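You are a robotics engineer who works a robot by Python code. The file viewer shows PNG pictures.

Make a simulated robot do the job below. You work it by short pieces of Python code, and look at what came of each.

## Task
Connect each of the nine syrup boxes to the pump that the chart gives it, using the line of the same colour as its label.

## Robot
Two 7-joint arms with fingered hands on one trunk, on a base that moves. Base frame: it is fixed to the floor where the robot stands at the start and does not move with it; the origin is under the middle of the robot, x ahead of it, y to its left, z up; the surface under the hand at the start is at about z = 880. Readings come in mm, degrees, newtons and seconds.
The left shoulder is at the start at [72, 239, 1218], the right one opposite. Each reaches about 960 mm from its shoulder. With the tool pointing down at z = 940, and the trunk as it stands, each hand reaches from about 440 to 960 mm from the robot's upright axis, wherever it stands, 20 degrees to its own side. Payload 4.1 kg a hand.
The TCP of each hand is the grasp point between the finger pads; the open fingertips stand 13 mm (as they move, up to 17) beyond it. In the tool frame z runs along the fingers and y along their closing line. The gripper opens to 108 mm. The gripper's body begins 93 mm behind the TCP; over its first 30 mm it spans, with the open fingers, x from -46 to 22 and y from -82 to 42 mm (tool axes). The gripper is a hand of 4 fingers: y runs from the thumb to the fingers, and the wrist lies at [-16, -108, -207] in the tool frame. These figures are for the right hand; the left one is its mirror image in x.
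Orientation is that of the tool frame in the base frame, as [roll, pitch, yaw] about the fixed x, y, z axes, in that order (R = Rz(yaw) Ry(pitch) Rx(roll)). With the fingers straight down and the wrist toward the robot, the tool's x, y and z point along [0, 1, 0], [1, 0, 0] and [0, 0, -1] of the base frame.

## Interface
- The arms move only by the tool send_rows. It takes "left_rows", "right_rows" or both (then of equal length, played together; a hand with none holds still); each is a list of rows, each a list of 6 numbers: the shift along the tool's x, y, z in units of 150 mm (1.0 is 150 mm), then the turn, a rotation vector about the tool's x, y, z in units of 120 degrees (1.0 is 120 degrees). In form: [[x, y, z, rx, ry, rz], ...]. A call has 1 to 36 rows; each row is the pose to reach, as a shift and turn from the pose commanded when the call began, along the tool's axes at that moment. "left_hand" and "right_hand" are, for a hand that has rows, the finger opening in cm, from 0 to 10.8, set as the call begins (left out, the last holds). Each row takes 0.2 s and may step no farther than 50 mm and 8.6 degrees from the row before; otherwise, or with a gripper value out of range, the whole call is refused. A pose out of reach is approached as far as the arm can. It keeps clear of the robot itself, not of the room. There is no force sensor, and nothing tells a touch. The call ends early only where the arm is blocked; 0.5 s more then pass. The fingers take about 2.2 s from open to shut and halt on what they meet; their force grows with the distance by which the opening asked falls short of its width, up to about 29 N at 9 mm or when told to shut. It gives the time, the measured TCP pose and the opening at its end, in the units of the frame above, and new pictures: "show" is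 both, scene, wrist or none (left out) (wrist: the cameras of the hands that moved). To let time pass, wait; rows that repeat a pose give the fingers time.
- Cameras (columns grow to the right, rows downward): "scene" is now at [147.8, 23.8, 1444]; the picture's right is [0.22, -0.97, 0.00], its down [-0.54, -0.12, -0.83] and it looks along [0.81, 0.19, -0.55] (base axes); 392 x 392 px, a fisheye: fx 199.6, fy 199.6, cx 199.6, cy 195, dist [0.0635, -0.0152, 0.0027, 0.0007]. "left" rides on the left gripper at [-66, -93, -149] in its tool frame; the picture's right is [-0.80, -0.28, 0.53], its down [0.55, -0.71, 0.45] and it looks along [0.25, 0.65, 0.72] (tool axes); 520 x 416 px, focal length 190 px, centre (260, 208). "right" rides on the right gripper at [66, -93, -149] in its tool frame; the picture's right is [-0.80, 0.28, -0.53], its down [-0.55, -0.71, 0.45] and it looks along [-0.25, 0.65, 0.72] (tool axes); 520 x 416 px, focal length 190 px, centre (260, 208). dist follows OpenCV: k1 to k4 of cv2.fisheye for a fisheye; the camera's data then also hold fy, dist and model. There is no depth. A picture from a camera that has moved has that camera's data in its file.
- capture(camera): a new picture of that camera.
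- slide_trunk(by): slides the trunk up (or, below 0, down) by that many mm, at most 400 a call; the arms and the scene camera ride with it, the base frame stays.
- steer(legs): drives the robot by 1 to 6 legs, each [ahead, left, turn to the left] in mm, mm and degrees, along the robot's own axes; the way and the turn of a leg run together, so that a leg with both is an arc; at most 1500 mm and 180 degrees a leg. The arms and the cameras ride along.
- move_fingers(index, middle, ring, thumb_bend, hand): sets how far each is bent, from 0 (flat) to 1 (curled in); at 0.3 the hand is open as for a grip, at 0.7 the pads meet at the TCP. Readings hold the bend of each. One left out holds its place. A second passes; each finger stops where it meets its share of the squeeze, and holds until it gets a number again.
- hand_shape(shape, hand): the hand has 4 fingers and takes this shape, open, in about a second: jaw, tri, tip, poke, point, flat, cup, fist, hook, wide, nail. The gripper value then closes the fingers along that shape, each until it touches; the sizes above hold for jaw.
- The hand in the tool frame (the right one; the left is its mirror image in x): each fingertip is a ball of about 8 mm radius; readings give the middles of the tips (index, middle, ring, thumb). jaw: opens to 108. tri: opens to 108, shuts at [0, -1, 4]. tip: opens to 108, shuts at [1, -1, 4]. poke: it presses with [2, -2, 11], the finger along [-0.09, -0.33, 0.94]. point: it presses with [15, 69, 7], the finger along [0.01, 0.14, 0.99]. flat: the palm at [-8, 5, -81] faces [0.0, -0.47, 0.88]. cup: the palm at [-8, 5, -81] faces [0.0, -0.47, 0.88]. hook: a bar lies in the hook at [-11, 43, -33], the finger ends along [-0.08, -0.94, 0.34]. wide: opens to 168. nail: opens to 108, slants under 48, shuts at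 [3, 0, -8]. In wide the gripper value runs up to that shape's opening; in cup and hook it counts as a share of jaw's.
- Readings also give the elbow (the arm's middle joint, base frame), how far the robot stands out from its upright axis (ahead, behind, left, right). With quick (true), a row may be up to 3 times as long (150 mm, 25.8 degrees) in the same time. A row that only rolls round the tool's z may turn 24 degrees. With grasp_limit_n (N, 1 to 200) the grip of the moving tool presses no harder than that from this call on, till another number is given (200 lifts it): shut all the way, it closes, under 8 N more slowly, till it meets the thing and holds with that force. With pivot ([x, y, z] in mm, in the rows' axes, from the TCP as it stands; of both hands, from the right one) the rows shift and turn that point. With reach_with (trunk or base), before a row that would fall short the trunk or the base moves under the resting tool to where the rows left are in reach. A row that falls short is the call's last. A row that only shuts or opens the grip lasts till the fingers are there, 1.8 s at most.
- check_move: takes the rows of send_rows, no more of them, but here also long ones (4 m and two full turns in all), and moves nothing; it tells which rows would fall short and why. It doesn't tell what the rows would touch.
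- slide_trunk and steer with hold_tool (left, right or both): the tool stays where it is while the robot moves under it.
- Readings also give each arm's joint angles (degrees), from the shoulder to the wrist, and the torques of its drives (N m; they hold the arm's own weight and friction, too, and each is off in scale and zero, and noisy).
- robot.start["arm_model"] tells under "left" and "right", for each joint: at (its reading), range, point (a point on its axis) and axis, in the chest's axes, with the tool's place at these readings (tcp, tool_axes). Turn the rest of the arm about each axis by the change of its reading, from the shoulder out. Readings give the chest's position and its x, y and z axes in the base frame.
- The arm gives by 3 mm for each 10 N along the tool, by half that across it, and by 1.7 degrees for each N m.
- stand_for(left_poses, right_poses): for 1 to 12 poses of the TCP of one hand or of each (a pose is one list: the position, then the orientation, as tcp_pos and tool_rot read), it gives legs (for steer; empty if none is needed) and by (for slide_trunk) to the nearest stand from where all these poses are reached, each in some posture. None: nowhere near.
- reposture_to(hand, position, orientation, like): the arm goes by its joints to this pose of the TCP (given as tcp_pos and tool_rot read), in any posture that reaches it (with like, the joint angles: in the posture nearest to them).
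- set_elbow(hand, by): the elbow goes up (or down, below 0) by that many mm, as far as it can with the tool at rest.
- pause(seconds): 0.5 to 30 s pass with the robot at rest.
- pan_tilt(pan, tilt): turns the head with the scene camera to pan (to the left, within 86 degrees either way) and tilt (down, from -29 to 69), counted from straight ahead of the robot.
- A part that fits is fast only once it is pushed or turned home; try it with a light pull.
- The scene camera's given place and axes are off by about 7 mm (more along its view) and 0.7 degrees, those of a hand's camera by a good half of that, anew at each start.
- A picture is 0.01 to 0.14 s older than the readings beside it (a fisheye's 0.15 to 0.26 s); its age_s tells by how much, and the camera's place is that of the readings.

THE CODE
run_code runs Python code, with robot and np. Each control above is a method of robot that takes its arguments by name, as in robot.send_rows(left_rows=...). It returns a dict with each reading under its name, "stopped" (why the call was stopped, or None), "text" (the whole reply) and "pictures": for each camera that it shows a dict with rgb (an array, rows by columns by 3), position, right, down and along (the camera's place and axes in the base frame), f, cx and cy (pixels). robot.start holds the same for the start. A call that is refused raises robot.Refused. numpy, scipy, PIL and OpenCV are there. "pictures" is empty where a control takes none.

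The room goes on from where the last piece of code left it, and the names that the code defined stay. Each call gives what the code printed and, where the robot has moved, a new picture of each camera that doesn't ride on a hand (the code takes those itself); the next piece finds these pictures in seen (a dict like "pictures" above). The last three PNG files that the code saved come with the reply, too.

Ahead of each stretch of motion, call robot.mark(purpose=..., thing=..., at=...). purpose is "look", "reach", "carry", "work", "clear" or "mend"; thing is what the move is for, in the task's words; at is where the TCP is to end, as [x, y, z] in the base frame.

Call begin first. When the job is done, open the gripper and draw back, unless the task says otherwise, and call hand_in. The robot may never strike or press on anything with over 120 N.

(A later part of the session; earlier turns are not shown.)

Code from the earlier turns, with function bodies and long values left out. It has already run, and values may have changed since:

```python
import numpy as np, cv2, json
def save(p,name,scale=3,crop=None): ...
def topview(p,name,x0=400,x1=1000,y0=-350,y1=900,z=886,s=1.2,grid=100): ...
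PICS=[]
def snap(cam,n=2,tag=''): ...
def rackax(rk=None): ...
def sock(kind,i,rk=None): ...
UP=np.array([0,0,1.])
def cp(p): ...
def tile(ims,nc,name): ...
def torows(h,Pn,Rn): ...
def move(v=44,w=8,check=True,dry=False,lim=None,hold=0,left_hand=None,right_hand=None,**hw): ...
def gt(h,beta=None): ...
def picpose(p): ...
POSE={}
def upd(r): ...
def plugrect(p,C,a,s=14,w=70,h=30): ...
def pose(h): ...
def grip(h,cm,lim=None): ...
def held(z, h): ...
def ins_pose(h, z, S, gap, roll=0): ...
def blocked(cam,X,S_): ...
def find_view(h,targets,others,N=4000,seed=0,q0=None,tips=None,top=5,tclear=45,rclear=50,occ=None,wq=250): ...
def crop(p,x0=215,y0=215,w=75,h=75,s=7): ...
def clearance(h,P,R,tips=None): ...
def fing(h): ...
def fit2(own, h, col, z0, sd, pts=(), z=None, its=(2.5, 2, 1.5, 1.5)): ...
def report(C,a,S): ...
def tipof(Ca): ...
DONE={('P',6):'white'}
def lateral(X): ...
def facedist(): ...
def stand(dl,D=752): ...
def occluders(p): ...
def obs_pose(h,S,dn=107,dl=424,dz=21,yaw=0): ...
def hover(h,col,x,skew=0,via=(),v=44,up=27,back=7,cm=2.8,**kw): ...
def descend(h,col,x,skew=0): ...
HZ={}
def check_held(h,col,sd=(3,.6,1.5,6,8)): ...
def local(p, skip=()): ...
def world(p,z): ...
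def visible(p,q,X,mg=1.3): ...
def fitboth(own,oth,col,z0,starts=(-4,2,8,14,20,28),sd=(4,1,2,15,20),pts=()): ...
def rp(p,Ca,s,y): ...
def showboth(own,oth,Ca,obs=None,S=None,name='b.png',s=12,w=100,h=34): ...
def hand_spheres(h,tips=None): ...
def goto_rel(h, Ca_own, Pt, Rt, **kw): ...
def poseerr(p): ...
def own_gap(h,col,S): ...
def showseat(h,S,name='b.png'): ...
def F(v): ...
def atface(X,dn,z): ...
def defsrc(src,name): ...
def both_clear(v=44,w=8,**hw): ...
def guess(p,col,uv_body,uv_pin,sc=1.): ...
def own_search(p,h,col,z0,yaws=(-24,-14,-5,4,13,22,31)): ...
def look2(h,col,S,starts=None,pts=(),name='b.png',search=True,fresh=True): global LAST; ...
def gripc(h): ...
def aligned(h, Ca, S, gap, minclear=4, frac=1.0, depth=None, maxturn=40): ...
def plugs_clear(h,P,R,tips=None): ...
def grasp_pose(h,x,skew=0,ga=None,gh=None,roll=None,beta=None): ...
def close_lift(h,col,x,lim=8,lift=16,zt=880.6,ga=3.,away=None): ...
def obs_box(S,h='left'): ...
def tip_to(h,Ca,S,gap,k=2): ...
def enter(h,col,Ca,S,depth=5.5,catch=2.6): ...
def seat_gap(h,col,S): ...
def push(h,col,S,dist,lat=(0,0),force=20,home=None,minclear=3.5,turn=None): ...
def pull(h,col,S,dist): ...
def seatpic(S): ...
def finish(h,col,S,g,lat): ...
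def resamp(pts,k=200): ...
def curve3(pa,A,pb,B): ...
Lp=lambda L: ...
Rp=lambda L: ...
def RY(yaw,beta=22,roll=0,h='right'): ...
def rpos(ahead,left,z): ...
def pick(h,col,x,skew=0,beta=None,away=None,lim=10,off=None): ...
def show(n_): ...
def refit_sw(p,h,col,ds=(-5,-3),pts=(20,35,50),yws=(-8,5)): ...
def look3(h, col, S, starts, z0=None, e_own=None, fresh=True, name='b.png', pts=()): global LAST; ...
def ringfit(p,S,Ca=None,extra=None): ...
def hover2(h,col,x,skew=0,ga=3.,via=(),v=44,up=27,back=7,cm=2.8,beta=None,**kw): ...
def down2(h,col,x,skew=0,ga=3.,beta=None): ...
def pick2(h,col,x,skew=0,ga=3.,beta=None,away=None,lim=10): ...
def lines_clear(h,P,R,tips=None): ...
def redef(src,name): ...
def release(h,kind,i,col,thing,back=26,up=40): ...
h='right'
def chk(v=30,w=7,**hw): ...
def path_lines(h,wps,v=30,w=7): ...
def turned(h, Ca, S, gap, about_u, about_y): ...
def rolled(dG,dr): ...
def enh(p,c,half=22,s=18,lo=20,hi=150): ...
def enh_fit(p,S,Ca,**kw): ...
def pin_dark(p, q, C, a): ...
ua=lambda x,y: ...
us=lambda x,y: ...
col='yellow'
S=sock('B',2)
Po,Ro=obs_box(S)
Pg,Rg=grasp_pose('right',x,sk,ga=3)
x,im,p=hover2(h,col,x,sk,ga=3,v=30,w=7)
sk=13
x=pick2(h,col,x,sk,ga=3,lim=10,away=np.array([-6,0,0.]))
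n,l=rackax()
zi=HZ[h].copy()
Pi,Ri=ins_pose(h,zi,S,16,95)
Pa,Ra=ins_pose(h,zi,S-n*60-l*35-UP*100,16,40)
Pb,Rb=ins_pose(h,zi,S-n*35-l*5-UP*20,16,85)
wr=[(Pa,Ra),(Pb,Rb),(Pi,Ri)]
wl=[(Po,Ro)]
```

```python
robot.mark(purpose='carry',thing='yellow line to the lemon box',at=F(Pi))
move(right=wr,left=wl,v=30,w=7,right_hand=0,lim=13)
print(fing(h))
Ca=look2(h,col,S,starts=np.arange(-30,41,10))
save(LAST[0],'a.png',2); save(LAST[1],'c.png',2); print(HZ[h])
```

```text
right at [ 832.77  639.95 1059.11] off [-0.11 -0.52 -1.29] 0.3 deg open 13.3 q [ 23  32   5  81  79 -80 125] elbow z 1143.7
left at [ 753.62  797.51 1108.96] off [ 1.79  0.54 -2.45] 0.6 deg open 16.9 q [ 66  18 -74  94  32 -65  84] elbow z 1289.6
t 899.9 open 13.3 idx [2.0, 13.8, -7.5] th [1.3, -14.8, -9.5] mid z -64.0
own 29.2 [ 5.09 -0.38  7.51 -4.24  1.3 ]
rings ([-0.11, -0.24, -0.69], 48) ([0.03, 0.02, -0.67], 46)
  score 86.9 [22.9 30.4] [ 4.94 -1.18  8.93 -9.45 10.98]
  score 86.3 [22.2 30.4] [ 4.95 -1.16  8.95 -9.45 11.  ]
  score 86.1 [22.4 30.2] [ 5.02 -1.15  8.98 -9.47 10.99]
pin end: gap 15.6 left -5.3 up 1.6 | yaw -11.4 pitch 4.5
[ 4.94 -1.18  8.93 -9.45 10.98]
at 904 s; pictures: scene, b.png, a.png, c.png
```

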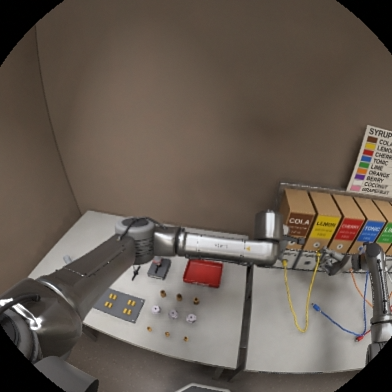

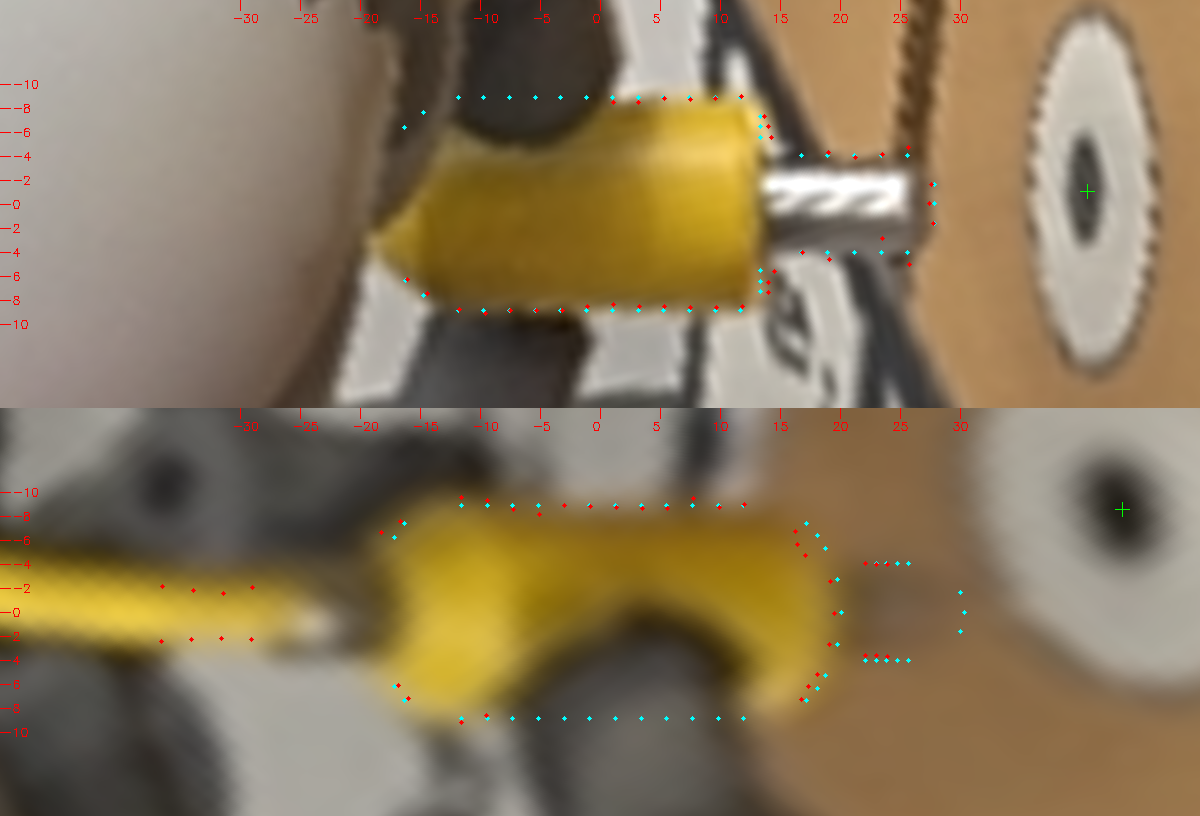

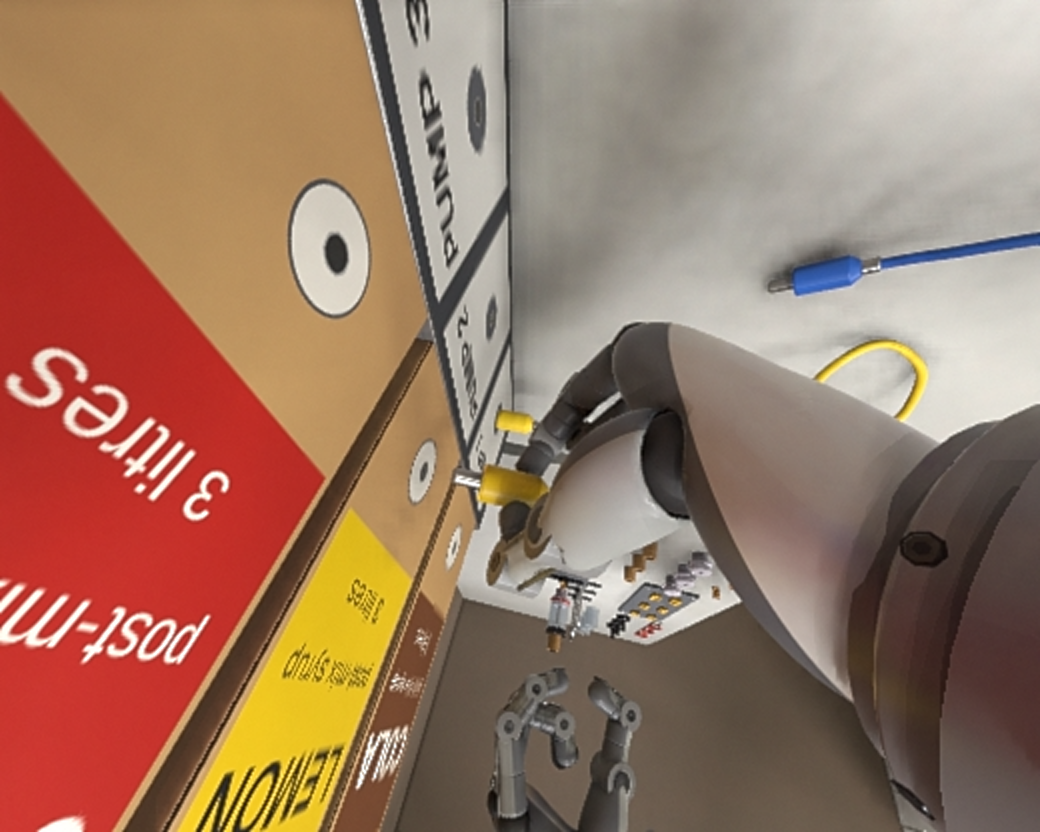

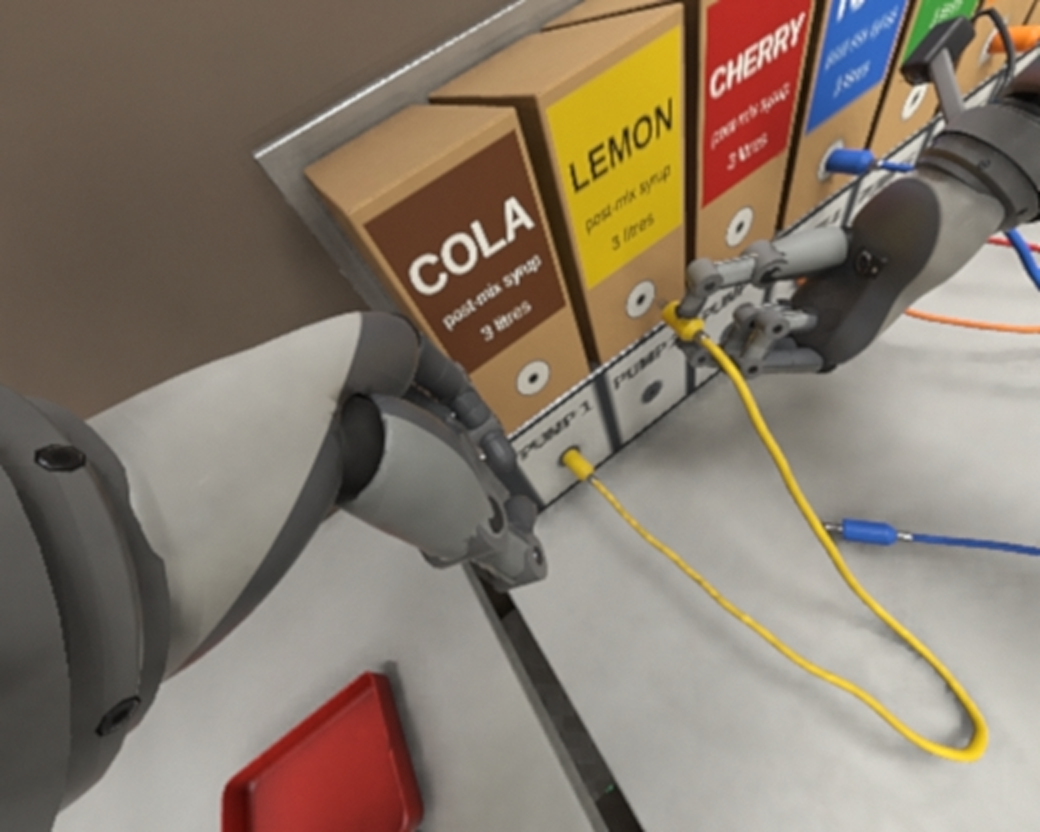

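```python
POSE[h]=poseerr(LAST[0]); Pt,Rt=aligned(h,Ca,S,gap=5,frac=.6,depth=5.5)
print(Pt,clearance(h,Pt+n*20,Rt),lines_clear(h,Pt+n*20,Rt),plugs_clear(h,Pt+n*20,Rt))
move(right=[(Pt,Rt)],v=5,w=3)
Ca=look2(h,col,S,search=False,starts=HZ[h][4]+np.array([-6,-3,0,3,6,9]))
```

```text
left tipped by 0.0, clearance 4.9
[ 841.46  643.02 1058.73] (np.float64(-4.6), np.float64(129.1)) {} {}
right at [ 841.59  644.   1058.98] off [0.12 0.97 0.25] 0.4 deg open 13.2 q [ 29  33   3  71  82 -86 119] elbow z 1168.9
rings ([0.07, -0.28, -0.44], 45) ([0.05, -0.1, -0.7], 42)
  score 95.0 [26.3 31.9] [  4.86  -1.68   9.38 -11.63  13.87]
  score 95.0 [26.3 31.9] [  4.86  -1.68   9.38 -11.63  13.87]
  score 95.0 [26.3 31.9] [  4.86  -1.68   9.38 -11.63  13.87]
pin end: gap 5.3 left -0.9 up 1.7 | yaw -7.5 pitch 3.5
at 915 s; pictures: scene, b.png
```

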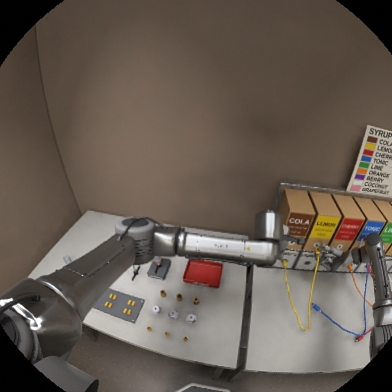

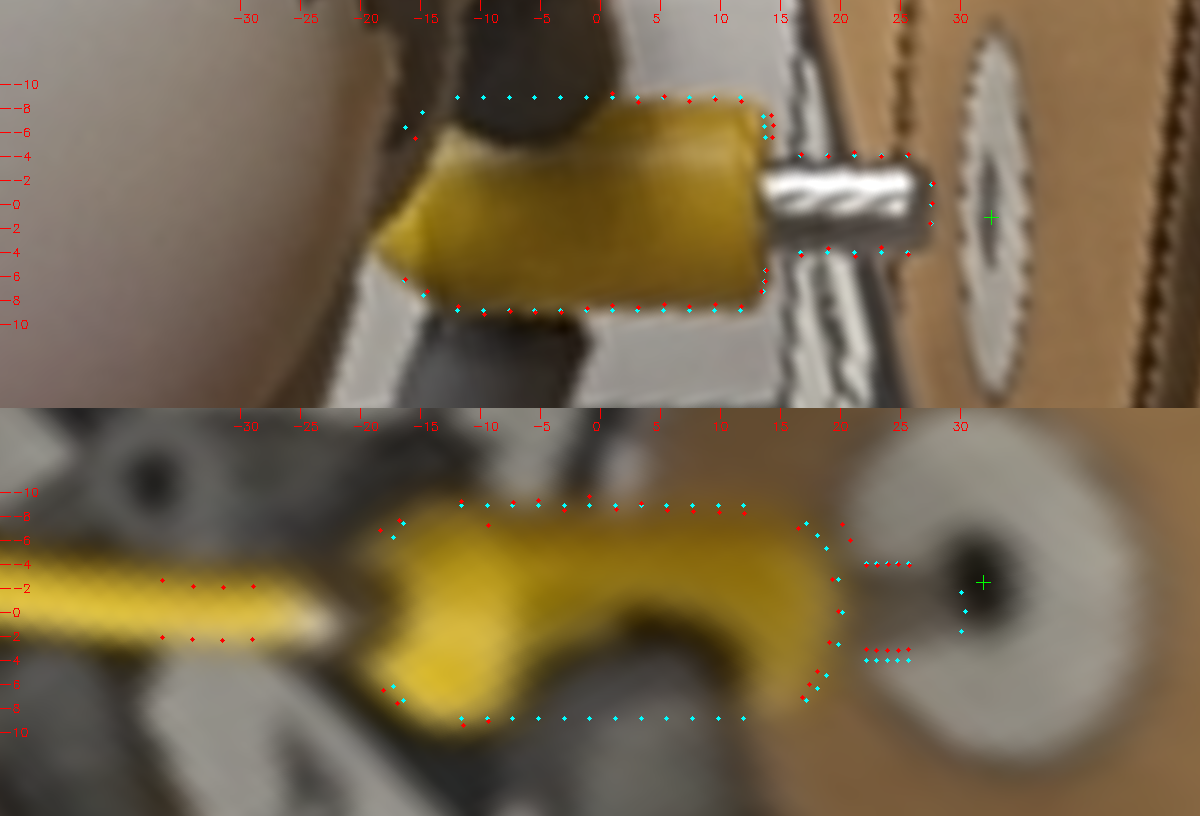

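```python
robot.mark(purpose='work',thing='yellow plug into the lemon box',at=F(pose(h)[0]+n*19))
g,Ca,lat=enter(h,col,Ca,S)
if g<12.3: g,short=finish(h,col,S,g,lat)
```

```text
hand off [-0.12 -1.7   0.7 ] t 917.6 open 14.5 idx [2.2, 15.0, -6.9] th [1.2, -14.2, -10.2] mid z -64.0
rings ([-1.12, 0.32, -0.24], 38) ([-0.08, -0.05, -0.72], 38)
  score 83.6 [21.9 29. ] [  4.81   0.31   6.91 -10.     4.28]
  score 83.6 [21.9 29. ] [  4.82   0.31   6.91 -10.     4.28]
  score 83.5 [21.9 29. ] [  4.82   0.31   6.91 -10.     4.28]
pin end: gap -3.5 left 0.6 up 0.3 | yaw 2.0 pitch 2.8
body to face 10.9 (free 8.9); grip left -0.7 up -1.3
rings ([-0.5, -2.25, 0.01], 25) ([-0.82, -0.24, -0.72], 26)
  score 65.1 [13.2 26.3] [-2.54  0.3   7.41 -1.74  4.38]
pin end: gap -13.3 left 1.2 up 0.5 | yaw -0.2 pitch -2.8
pushed (back 2.5, turn 2.8): body to face 1.1 arm short -0.7 clear -4.9 t 919.1 open 13.2 idx [15.2, 12.3, -7.8] th [0.5, -12.6, -10.1] mid z -64.0
rings ([-0.95, -0.31, -0.17], 33) ([-0.83, -0.19, -0.73], 28)
  score 74.4 [15.4 28.4] [-1.27 -0.08  6.95  0.2   5.35]
pin end: gap -13.1 left 0.4 up -1.2 | yaw -0.9 pitch -4.6
pulled: body to face 1.2 hand moved -1.4
at 920 s; pictures: scene, b.png, s.png, a.png
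```

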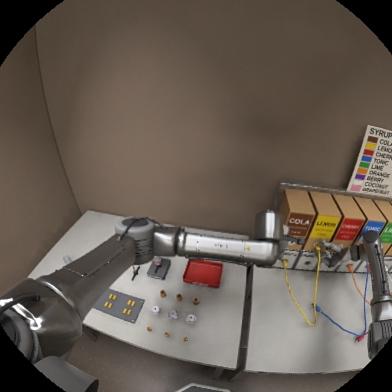

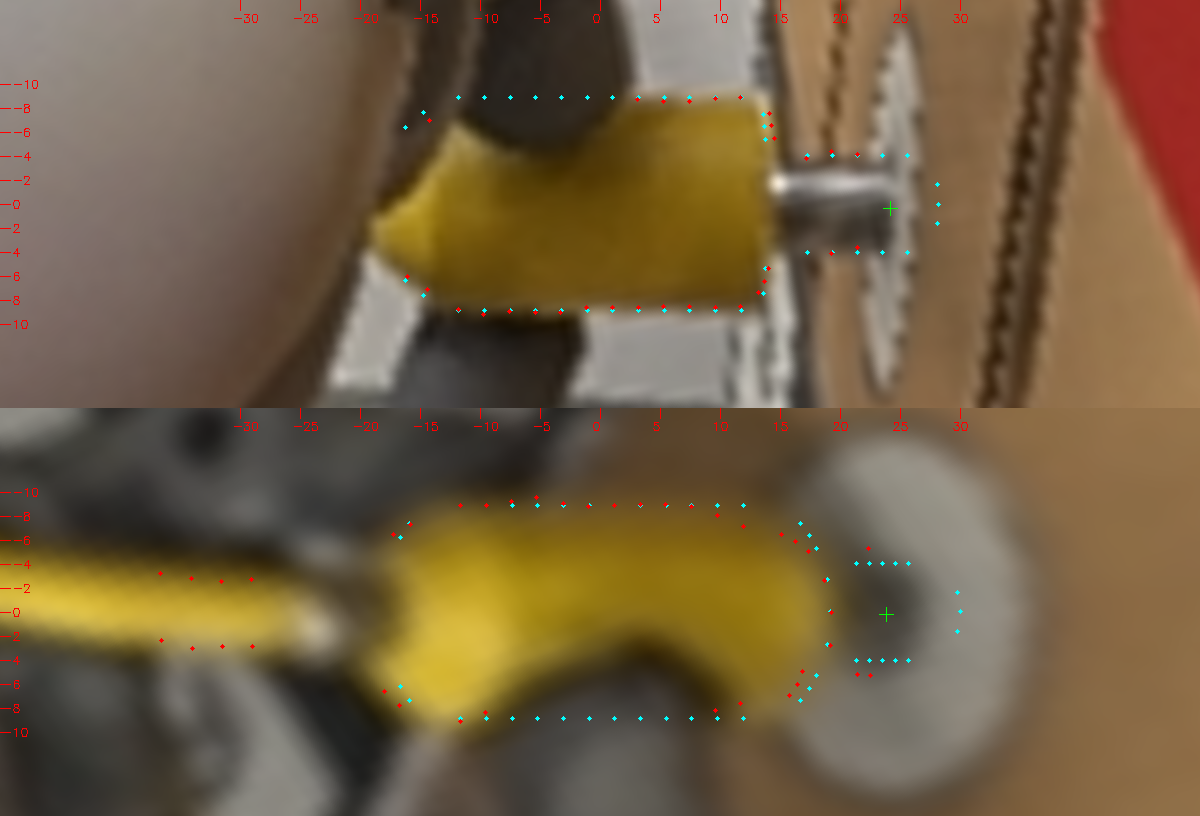

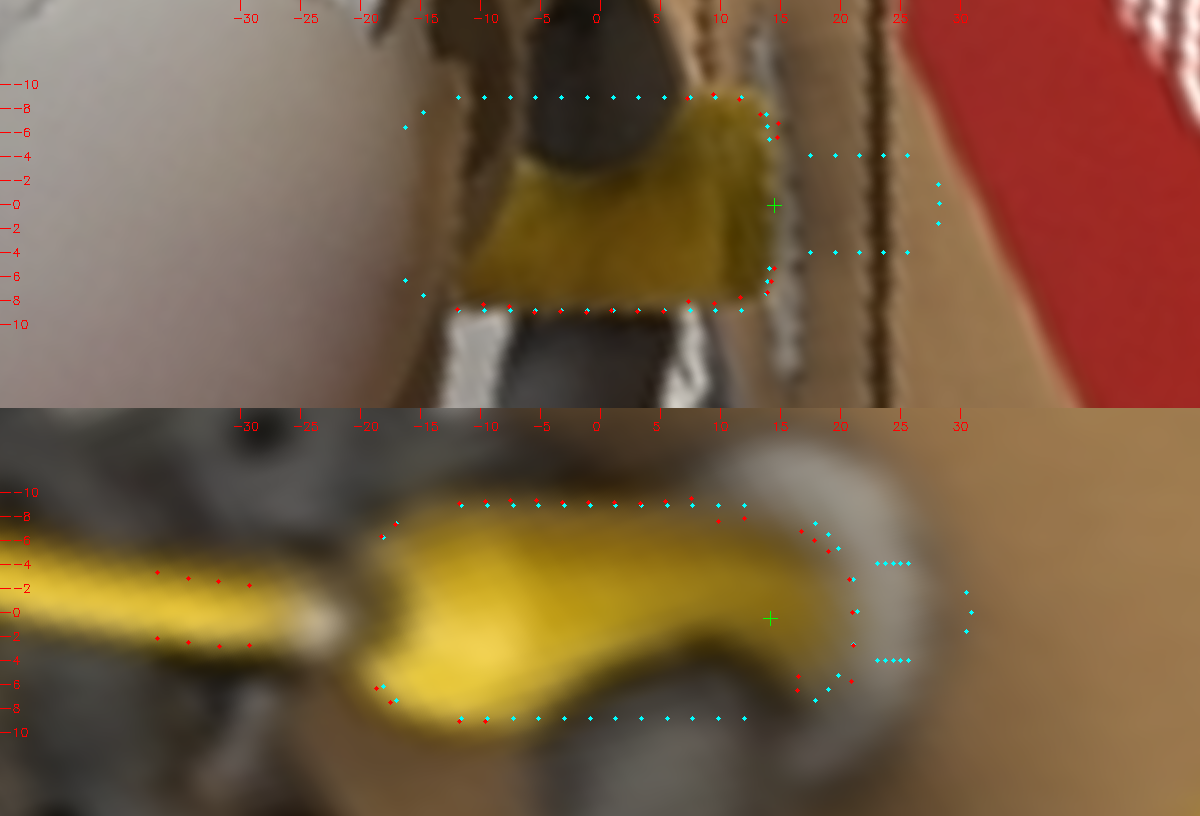

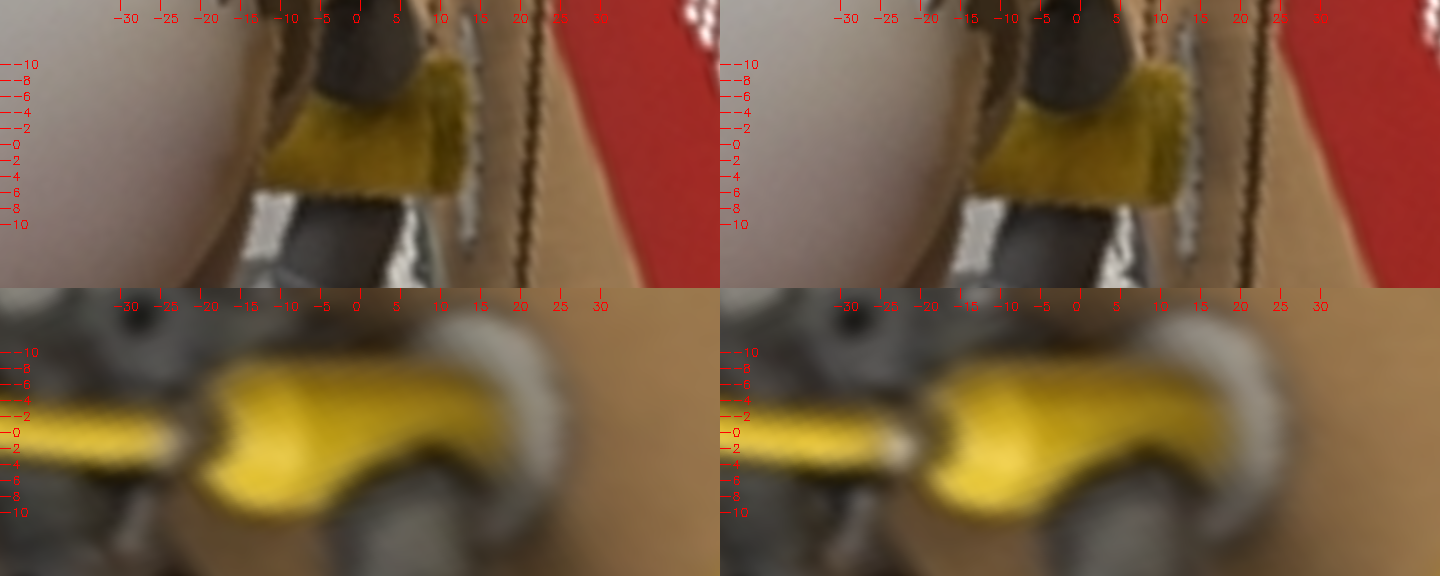

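```python
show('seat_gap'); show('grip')
grip(h,2.7); print(fing(h))
g=seat_gap(h,col,S); print(g)
tile([seatpic(S)],1,'a.png')
```

```text
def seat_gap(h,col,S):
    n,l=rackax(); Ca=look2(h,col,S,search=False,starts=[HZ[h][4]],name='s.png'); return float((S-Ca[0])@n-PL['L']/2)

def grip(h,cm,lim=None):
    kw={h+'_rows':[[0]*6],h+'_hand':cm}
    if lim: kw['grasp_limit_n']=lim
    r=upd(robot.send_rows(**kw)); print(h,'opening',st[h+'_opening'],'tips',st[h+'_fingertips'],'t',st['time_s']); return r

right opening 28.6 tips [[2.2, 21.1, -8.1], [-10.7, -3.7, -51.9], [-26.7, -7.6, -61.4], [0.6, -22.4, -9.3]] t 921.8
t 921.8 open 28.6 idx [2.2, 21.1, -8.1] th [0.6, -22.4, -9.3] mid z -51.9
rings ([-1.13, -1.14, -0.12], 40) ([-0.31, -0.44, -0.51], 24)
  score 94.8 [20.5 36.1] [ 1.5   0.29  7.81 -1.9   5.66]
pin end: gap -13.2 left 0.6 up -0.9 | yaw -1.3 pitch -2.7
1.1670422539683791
at 922 s; pictures: scene, s.png, a.png
```

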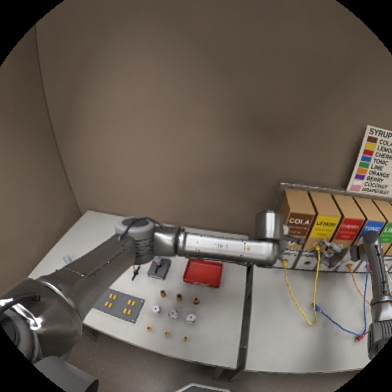

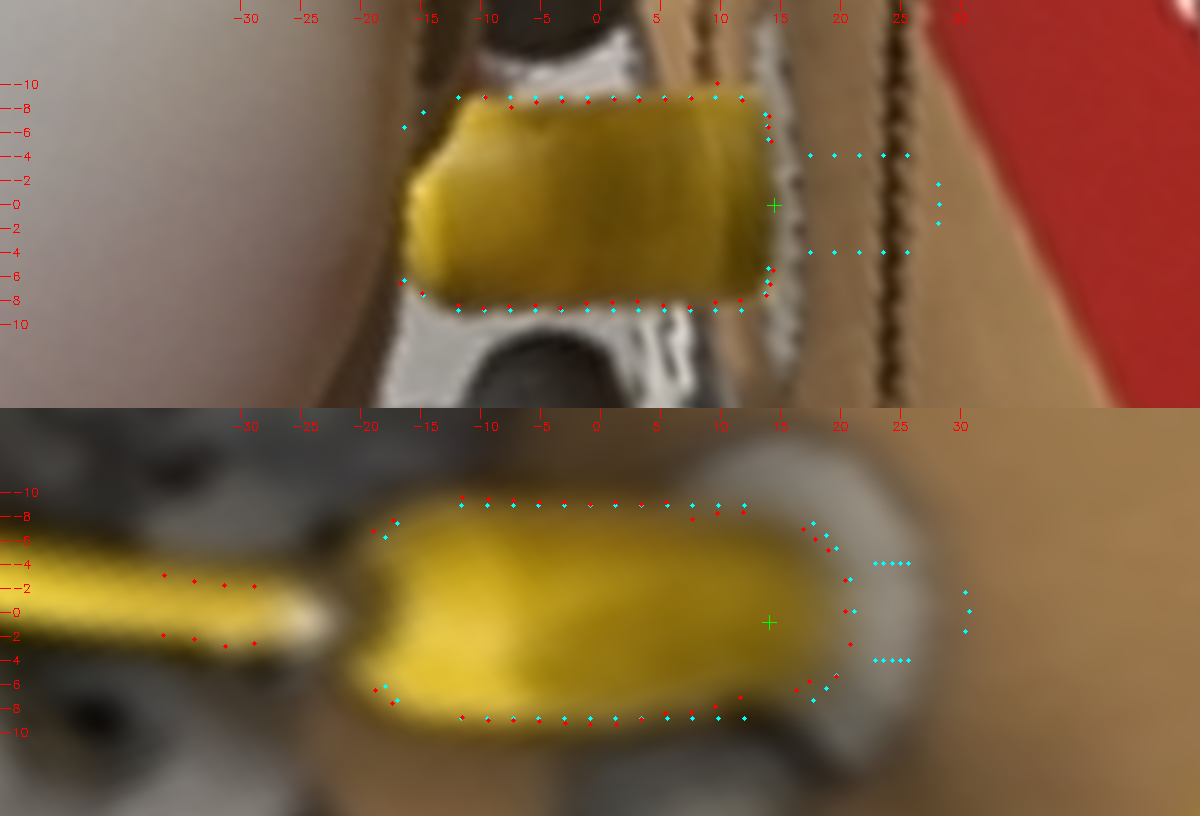

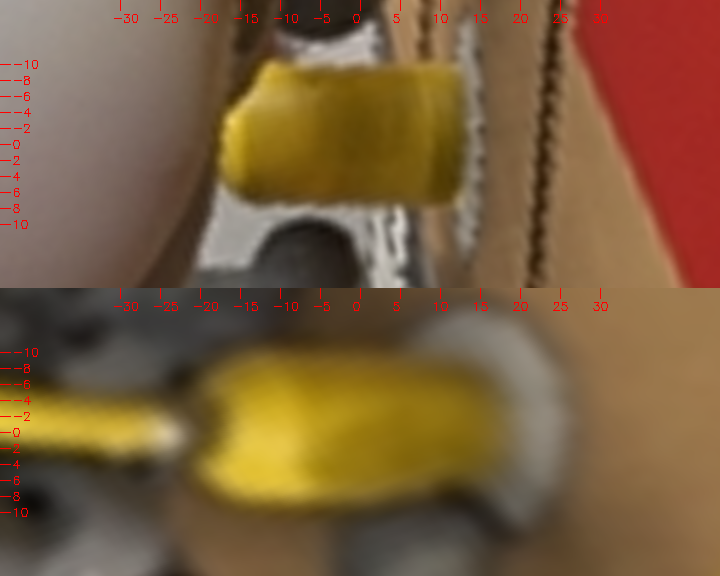

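```python
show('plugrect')
cands={}
for p_ in PICS:
    if p_['tag'].startswith('own ') and p_['cam']=='right':
        P_,R_=picpose(p_)
        for k in DONE:
            if np.linalg.norm(P_-sock(*k))<32: cands.setdefault(k,[]).append(p_['id'])
print({k:v[-4:] for k,v in cands.items()})
ims=[]
for k,v in cands.items():
    p_=PICS[v[-1]]
    im=plugrect(p_,sock(*k)-n*13.25,n,s=12,w=50,h=36).copy(); cv2.putText(im,k[0]+str(k[1]),(60,400),0,1,(255,255,255),2); ims.append(im[:,int(im.shape[1]*.4):])
im=plugrect(LAST[0],S-n*13.25,n,s=12,w=50,h=36).copy(); ims.append(im[:,int(im.shape[1]*.4):])
tile(ims,5,'a.png')
```

```text
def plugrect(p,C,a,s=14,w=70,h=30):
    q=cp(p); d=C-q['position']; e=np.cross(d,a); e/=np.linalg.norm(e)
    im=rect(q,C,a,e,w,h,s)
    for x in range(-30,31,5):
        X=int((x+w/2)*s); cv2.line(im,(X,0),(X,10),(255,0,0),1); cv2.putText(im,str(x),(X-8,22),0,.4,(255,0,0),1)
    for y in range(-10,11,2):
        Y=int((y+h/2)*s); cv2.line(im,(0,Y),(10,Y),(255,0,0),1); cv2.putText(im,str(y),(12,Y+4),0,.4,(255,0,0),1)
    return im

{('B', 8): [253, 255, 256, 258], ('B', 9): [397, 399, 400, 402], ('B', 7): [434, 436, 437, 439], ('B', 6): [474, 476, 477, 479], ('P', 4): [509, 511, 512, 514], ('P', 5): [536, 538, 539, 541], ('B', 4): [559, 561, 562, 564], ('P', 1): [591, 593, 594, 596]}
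at 922 s; pictures: a.png
```

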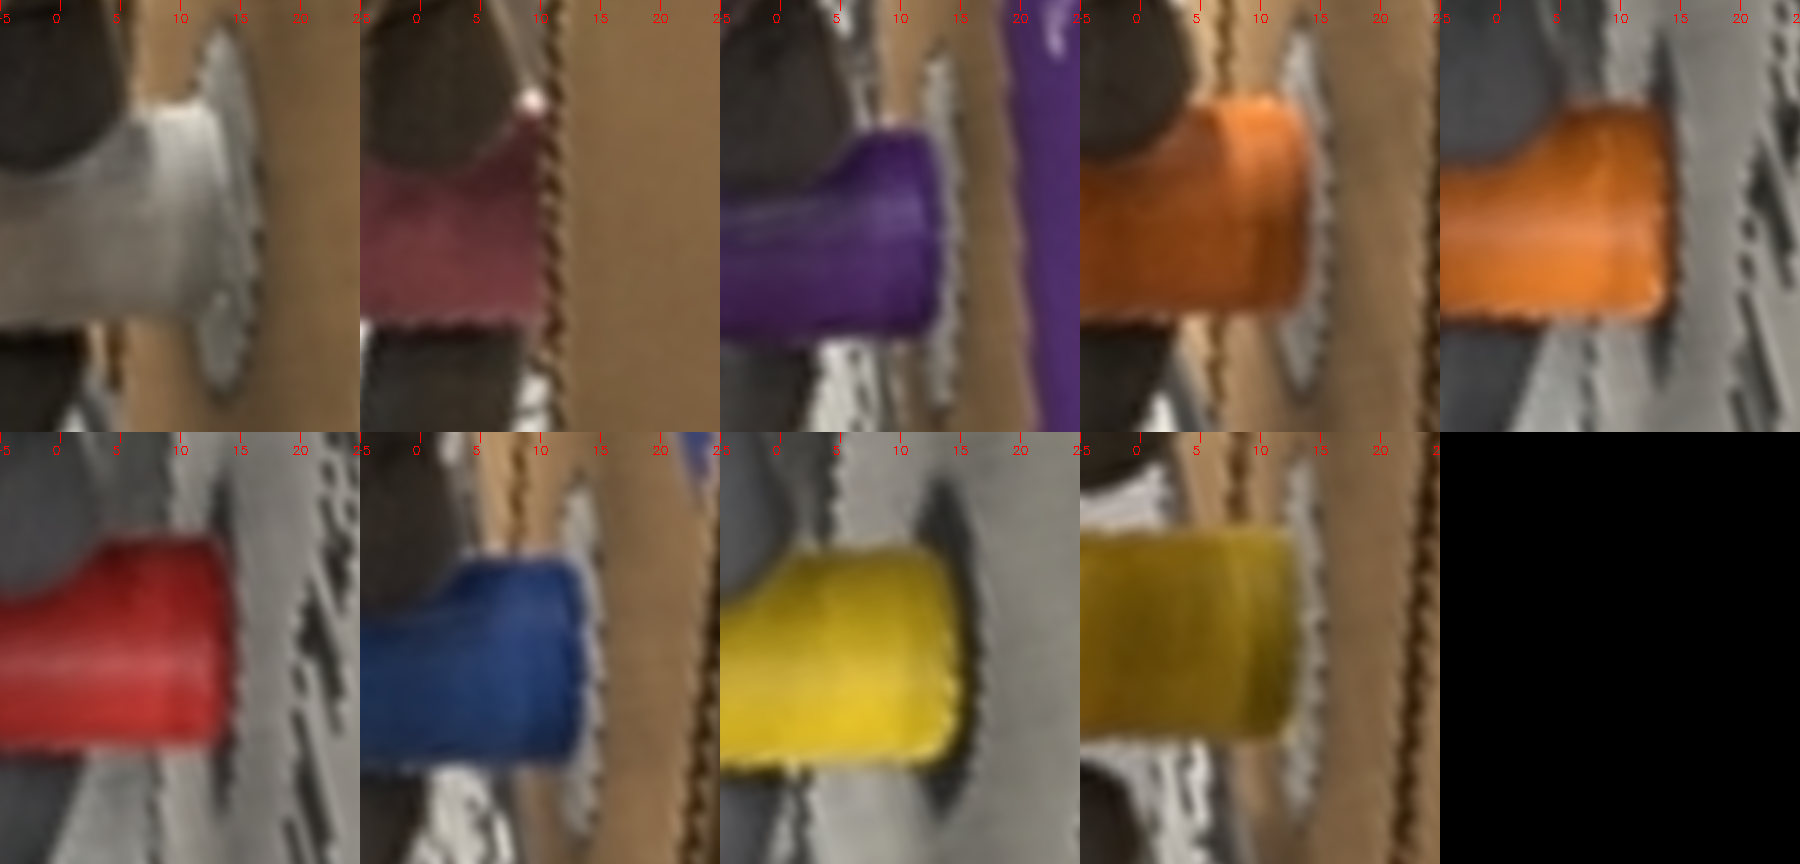

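```python
P,R=pose(h); at,ut=gt(h); z=HZ[h].copy()
d=R@(at*(z[0]-4.5)+np.array([0,1.,0])*(z[1]+.3)+ut*(z[2]-8.8)); print(d,clearance(h,P+d,R))
upd(robot.send_rows(right_rows=torows(h,[P+d]*2,[R]*2)))
grip(h,0,lim=14); print(fing(h))
HZ[h][:3]=[4.5,-.3,8.8]
g=seat_gap(h,col,S); print(g,HZ[h])
g,short=push(h,col,S,5.5,(0,0),force=24,turn=0); ims=[seatpic(S)]
tile(ims,2,'a.png')
```

```text
[-3.18  0.38 -0.28] (np.float64(6.6), np.float64(127.9))
right opening 12.1 tips [[2.4, 14.2, -8.5], [-10.4, -3.6, -56.3], [-26.5, -7.5, -65.5], [1.1, -14.1, -9.5]] t 923.9
t 923.9 open 12.1 idx [2.4, 14.2, -8.5] th [1.1, -14.1, -9.5] mid z -56.3
rings ([-1.12, 0.23, -0.31], 36) ([-0.71, -0.23, -0.78], 28)
  score 84.8 [23.8 29.5] [ 4.68 -0.25  9.96 -4.67  0.95]
pin end: gap -12.7 left 1.8 up -0.0 | yaw 3.1 pitch 0.5
1.611624107874066 [ 4.68 -0.25  9.96 -4.67  0.95]
rings ([-0.96, 0.25, -0.27], 33) ([-0.67, -0.07, -0.74], 31)
  score 84.8 [23.2 30.5] [ 4.49  0.08  9.41 -5.33  1.76]
pin end: gap -13.6 left 0.4 up 0.1 | yaw 2.3 pitch 1.0
pushed (back 0.0, turn 0.0): body to face 0.8 arm short 4.6 clear 6.5 t 924.8 open 12.1 idx [2.2, 13.1, -7.4] th [1.1, -13.7, -10.3] mid z -62.9
at 925 s; pictures: scene, s.png, a.png
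```

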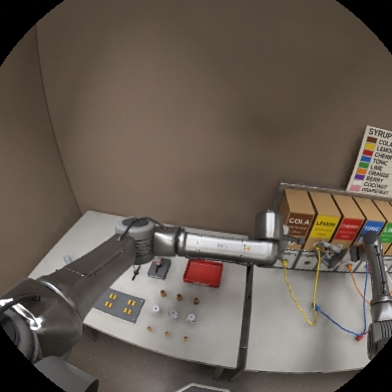

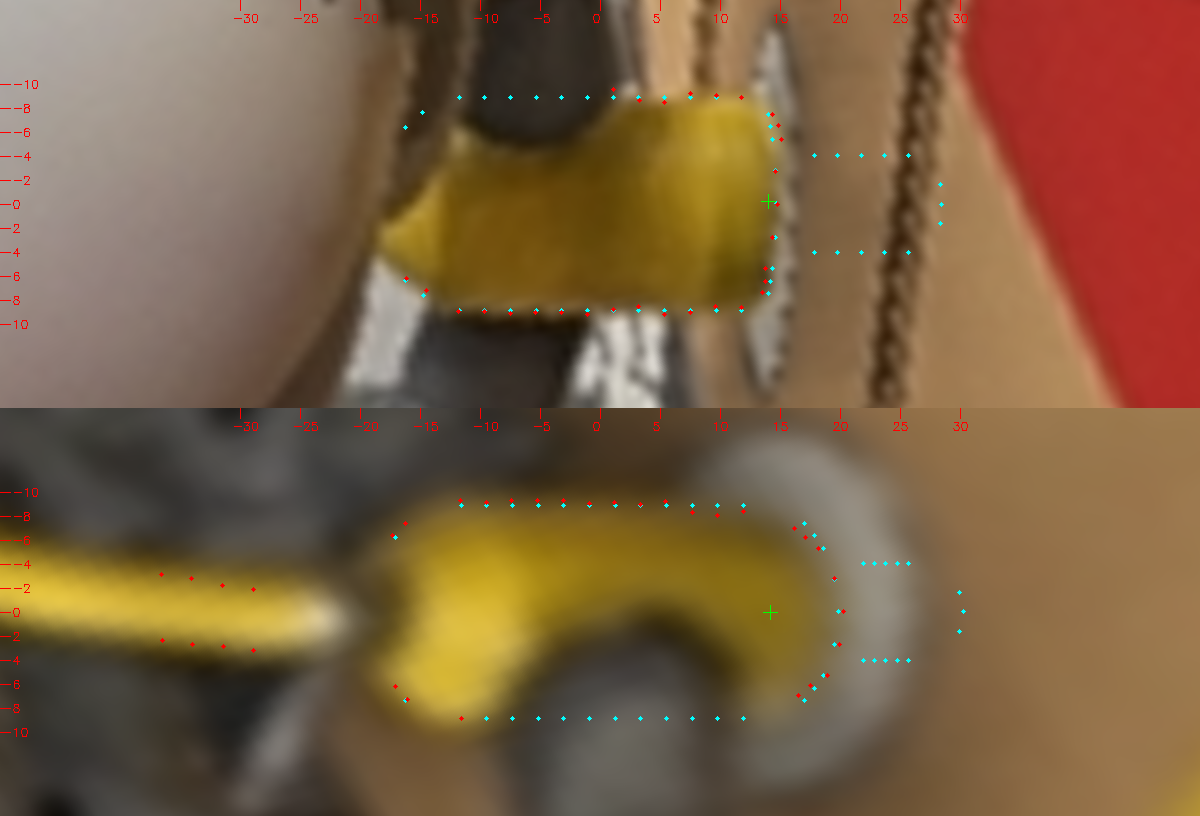

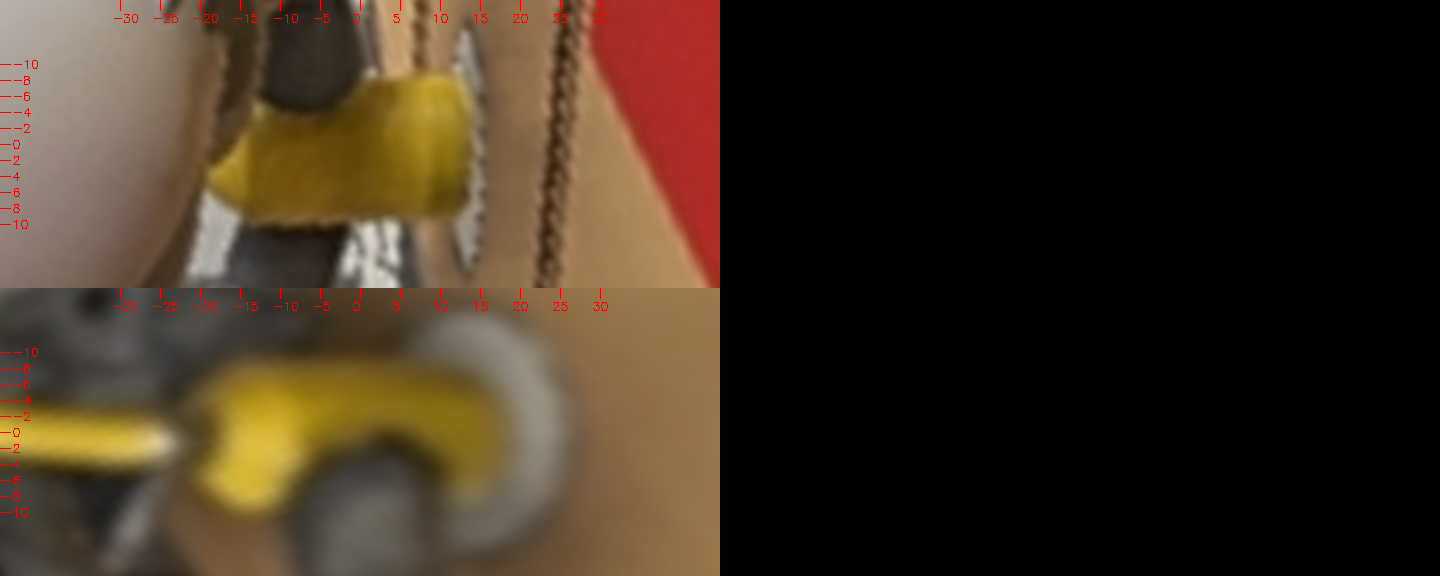

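```python
g=pull(h,col,S,short+3.2); ims.append(seatpic(S)); tile(ims,2,'a.png'); print(fing(h))
```

```text
rings ([-1.1, 0.92, -0.3], 35) ([-0.67, -0.15, -0.72], 33)
  score 74.8 [21.7 26.7] [ 5.41  0.75  8.34 -5.67  0.99]
pin end: gap -13.1 left 1.6 up 0.6 | yaw 3.0 pitch 1.5
pulled: body to face 1.2 hand moved -1.9
t 925.7 open 12.1 idx [2.2, 13.1, -7.4] th [1.1, -13.7, -10.3] mid z -63.6
at 926 s; pictures: scene, s.png, a.png
```

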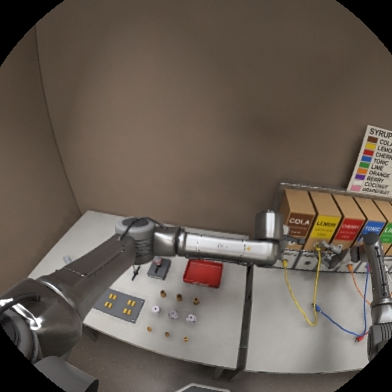

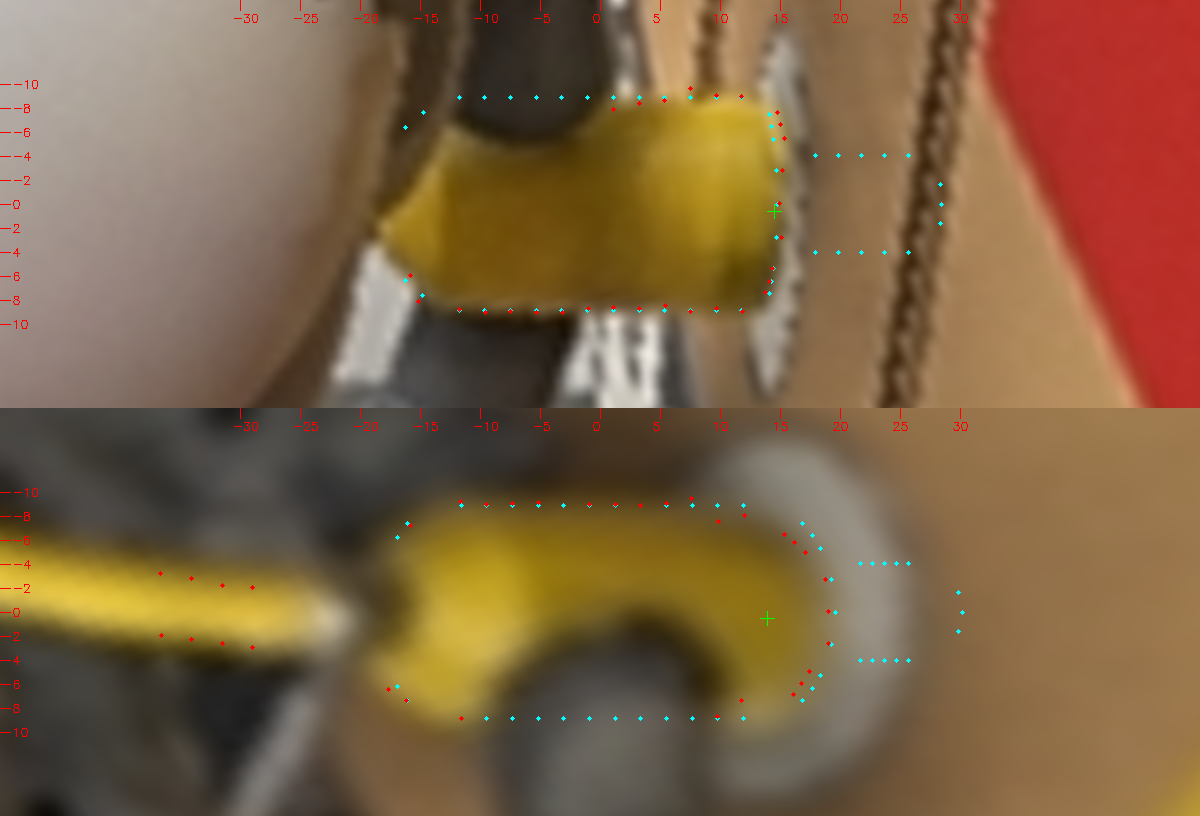

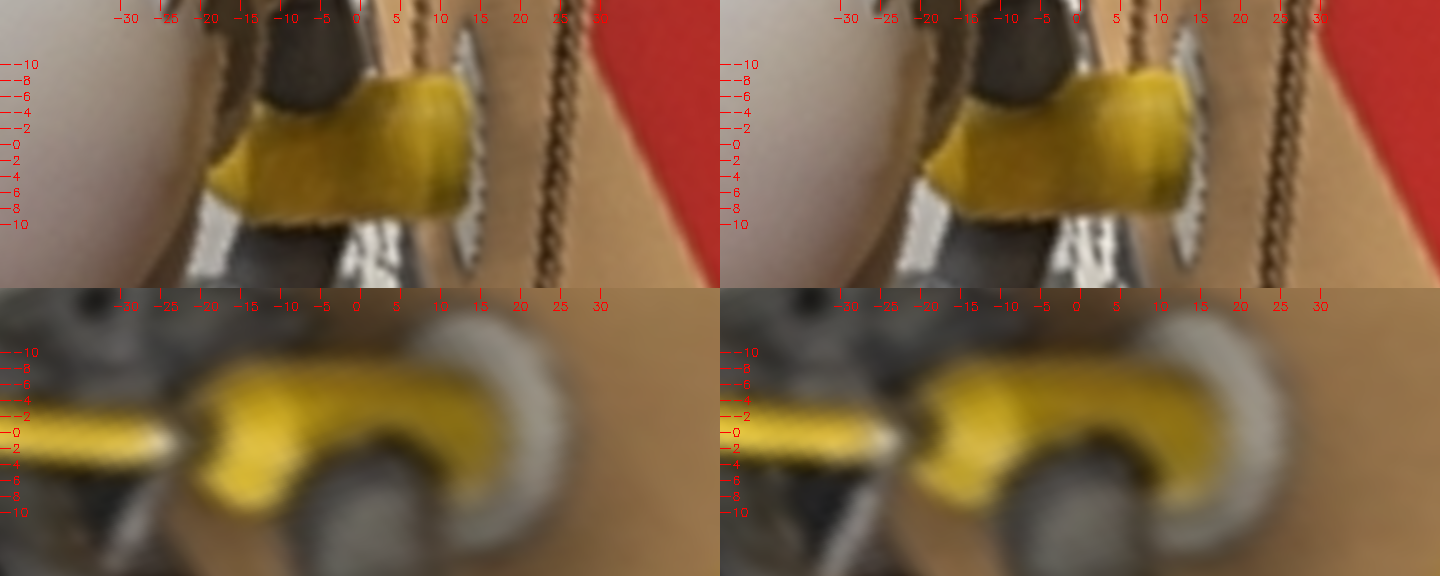

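```python
wrel=release(h,'B',2,'yellow','yellow plug in the lemon box',back=22,up=38)
pr=snap('right',1,'r'); pl=snap('left',1,'l'); ps=snap('scene',1,'s'); print(local(pr),local(pl))
save(pr,'a.png',2); save(pl,'b.png',2); topview(cp(ps),'c.png',400,1000,100,900,886,1.4)
```

```text
right opening 26.8 tips [[0.7, 23.2, -6.8], [-8.6, -3.9, -51.8], [-27.0, -7.2, -60.5], [-1.0, -21.8, -9.4]] t 927.2
(['P3', 'B3'], [-0.53, -0.65, -0.02, -0.01, -0.04, -0.02], 0.03) (['P2', 'B1'], [0.39, -1.03, -0.29, 0.12, 0.11, 0.02], 0.11)
at 927 s; pictures: scene, a.png, b.png, c.png
```

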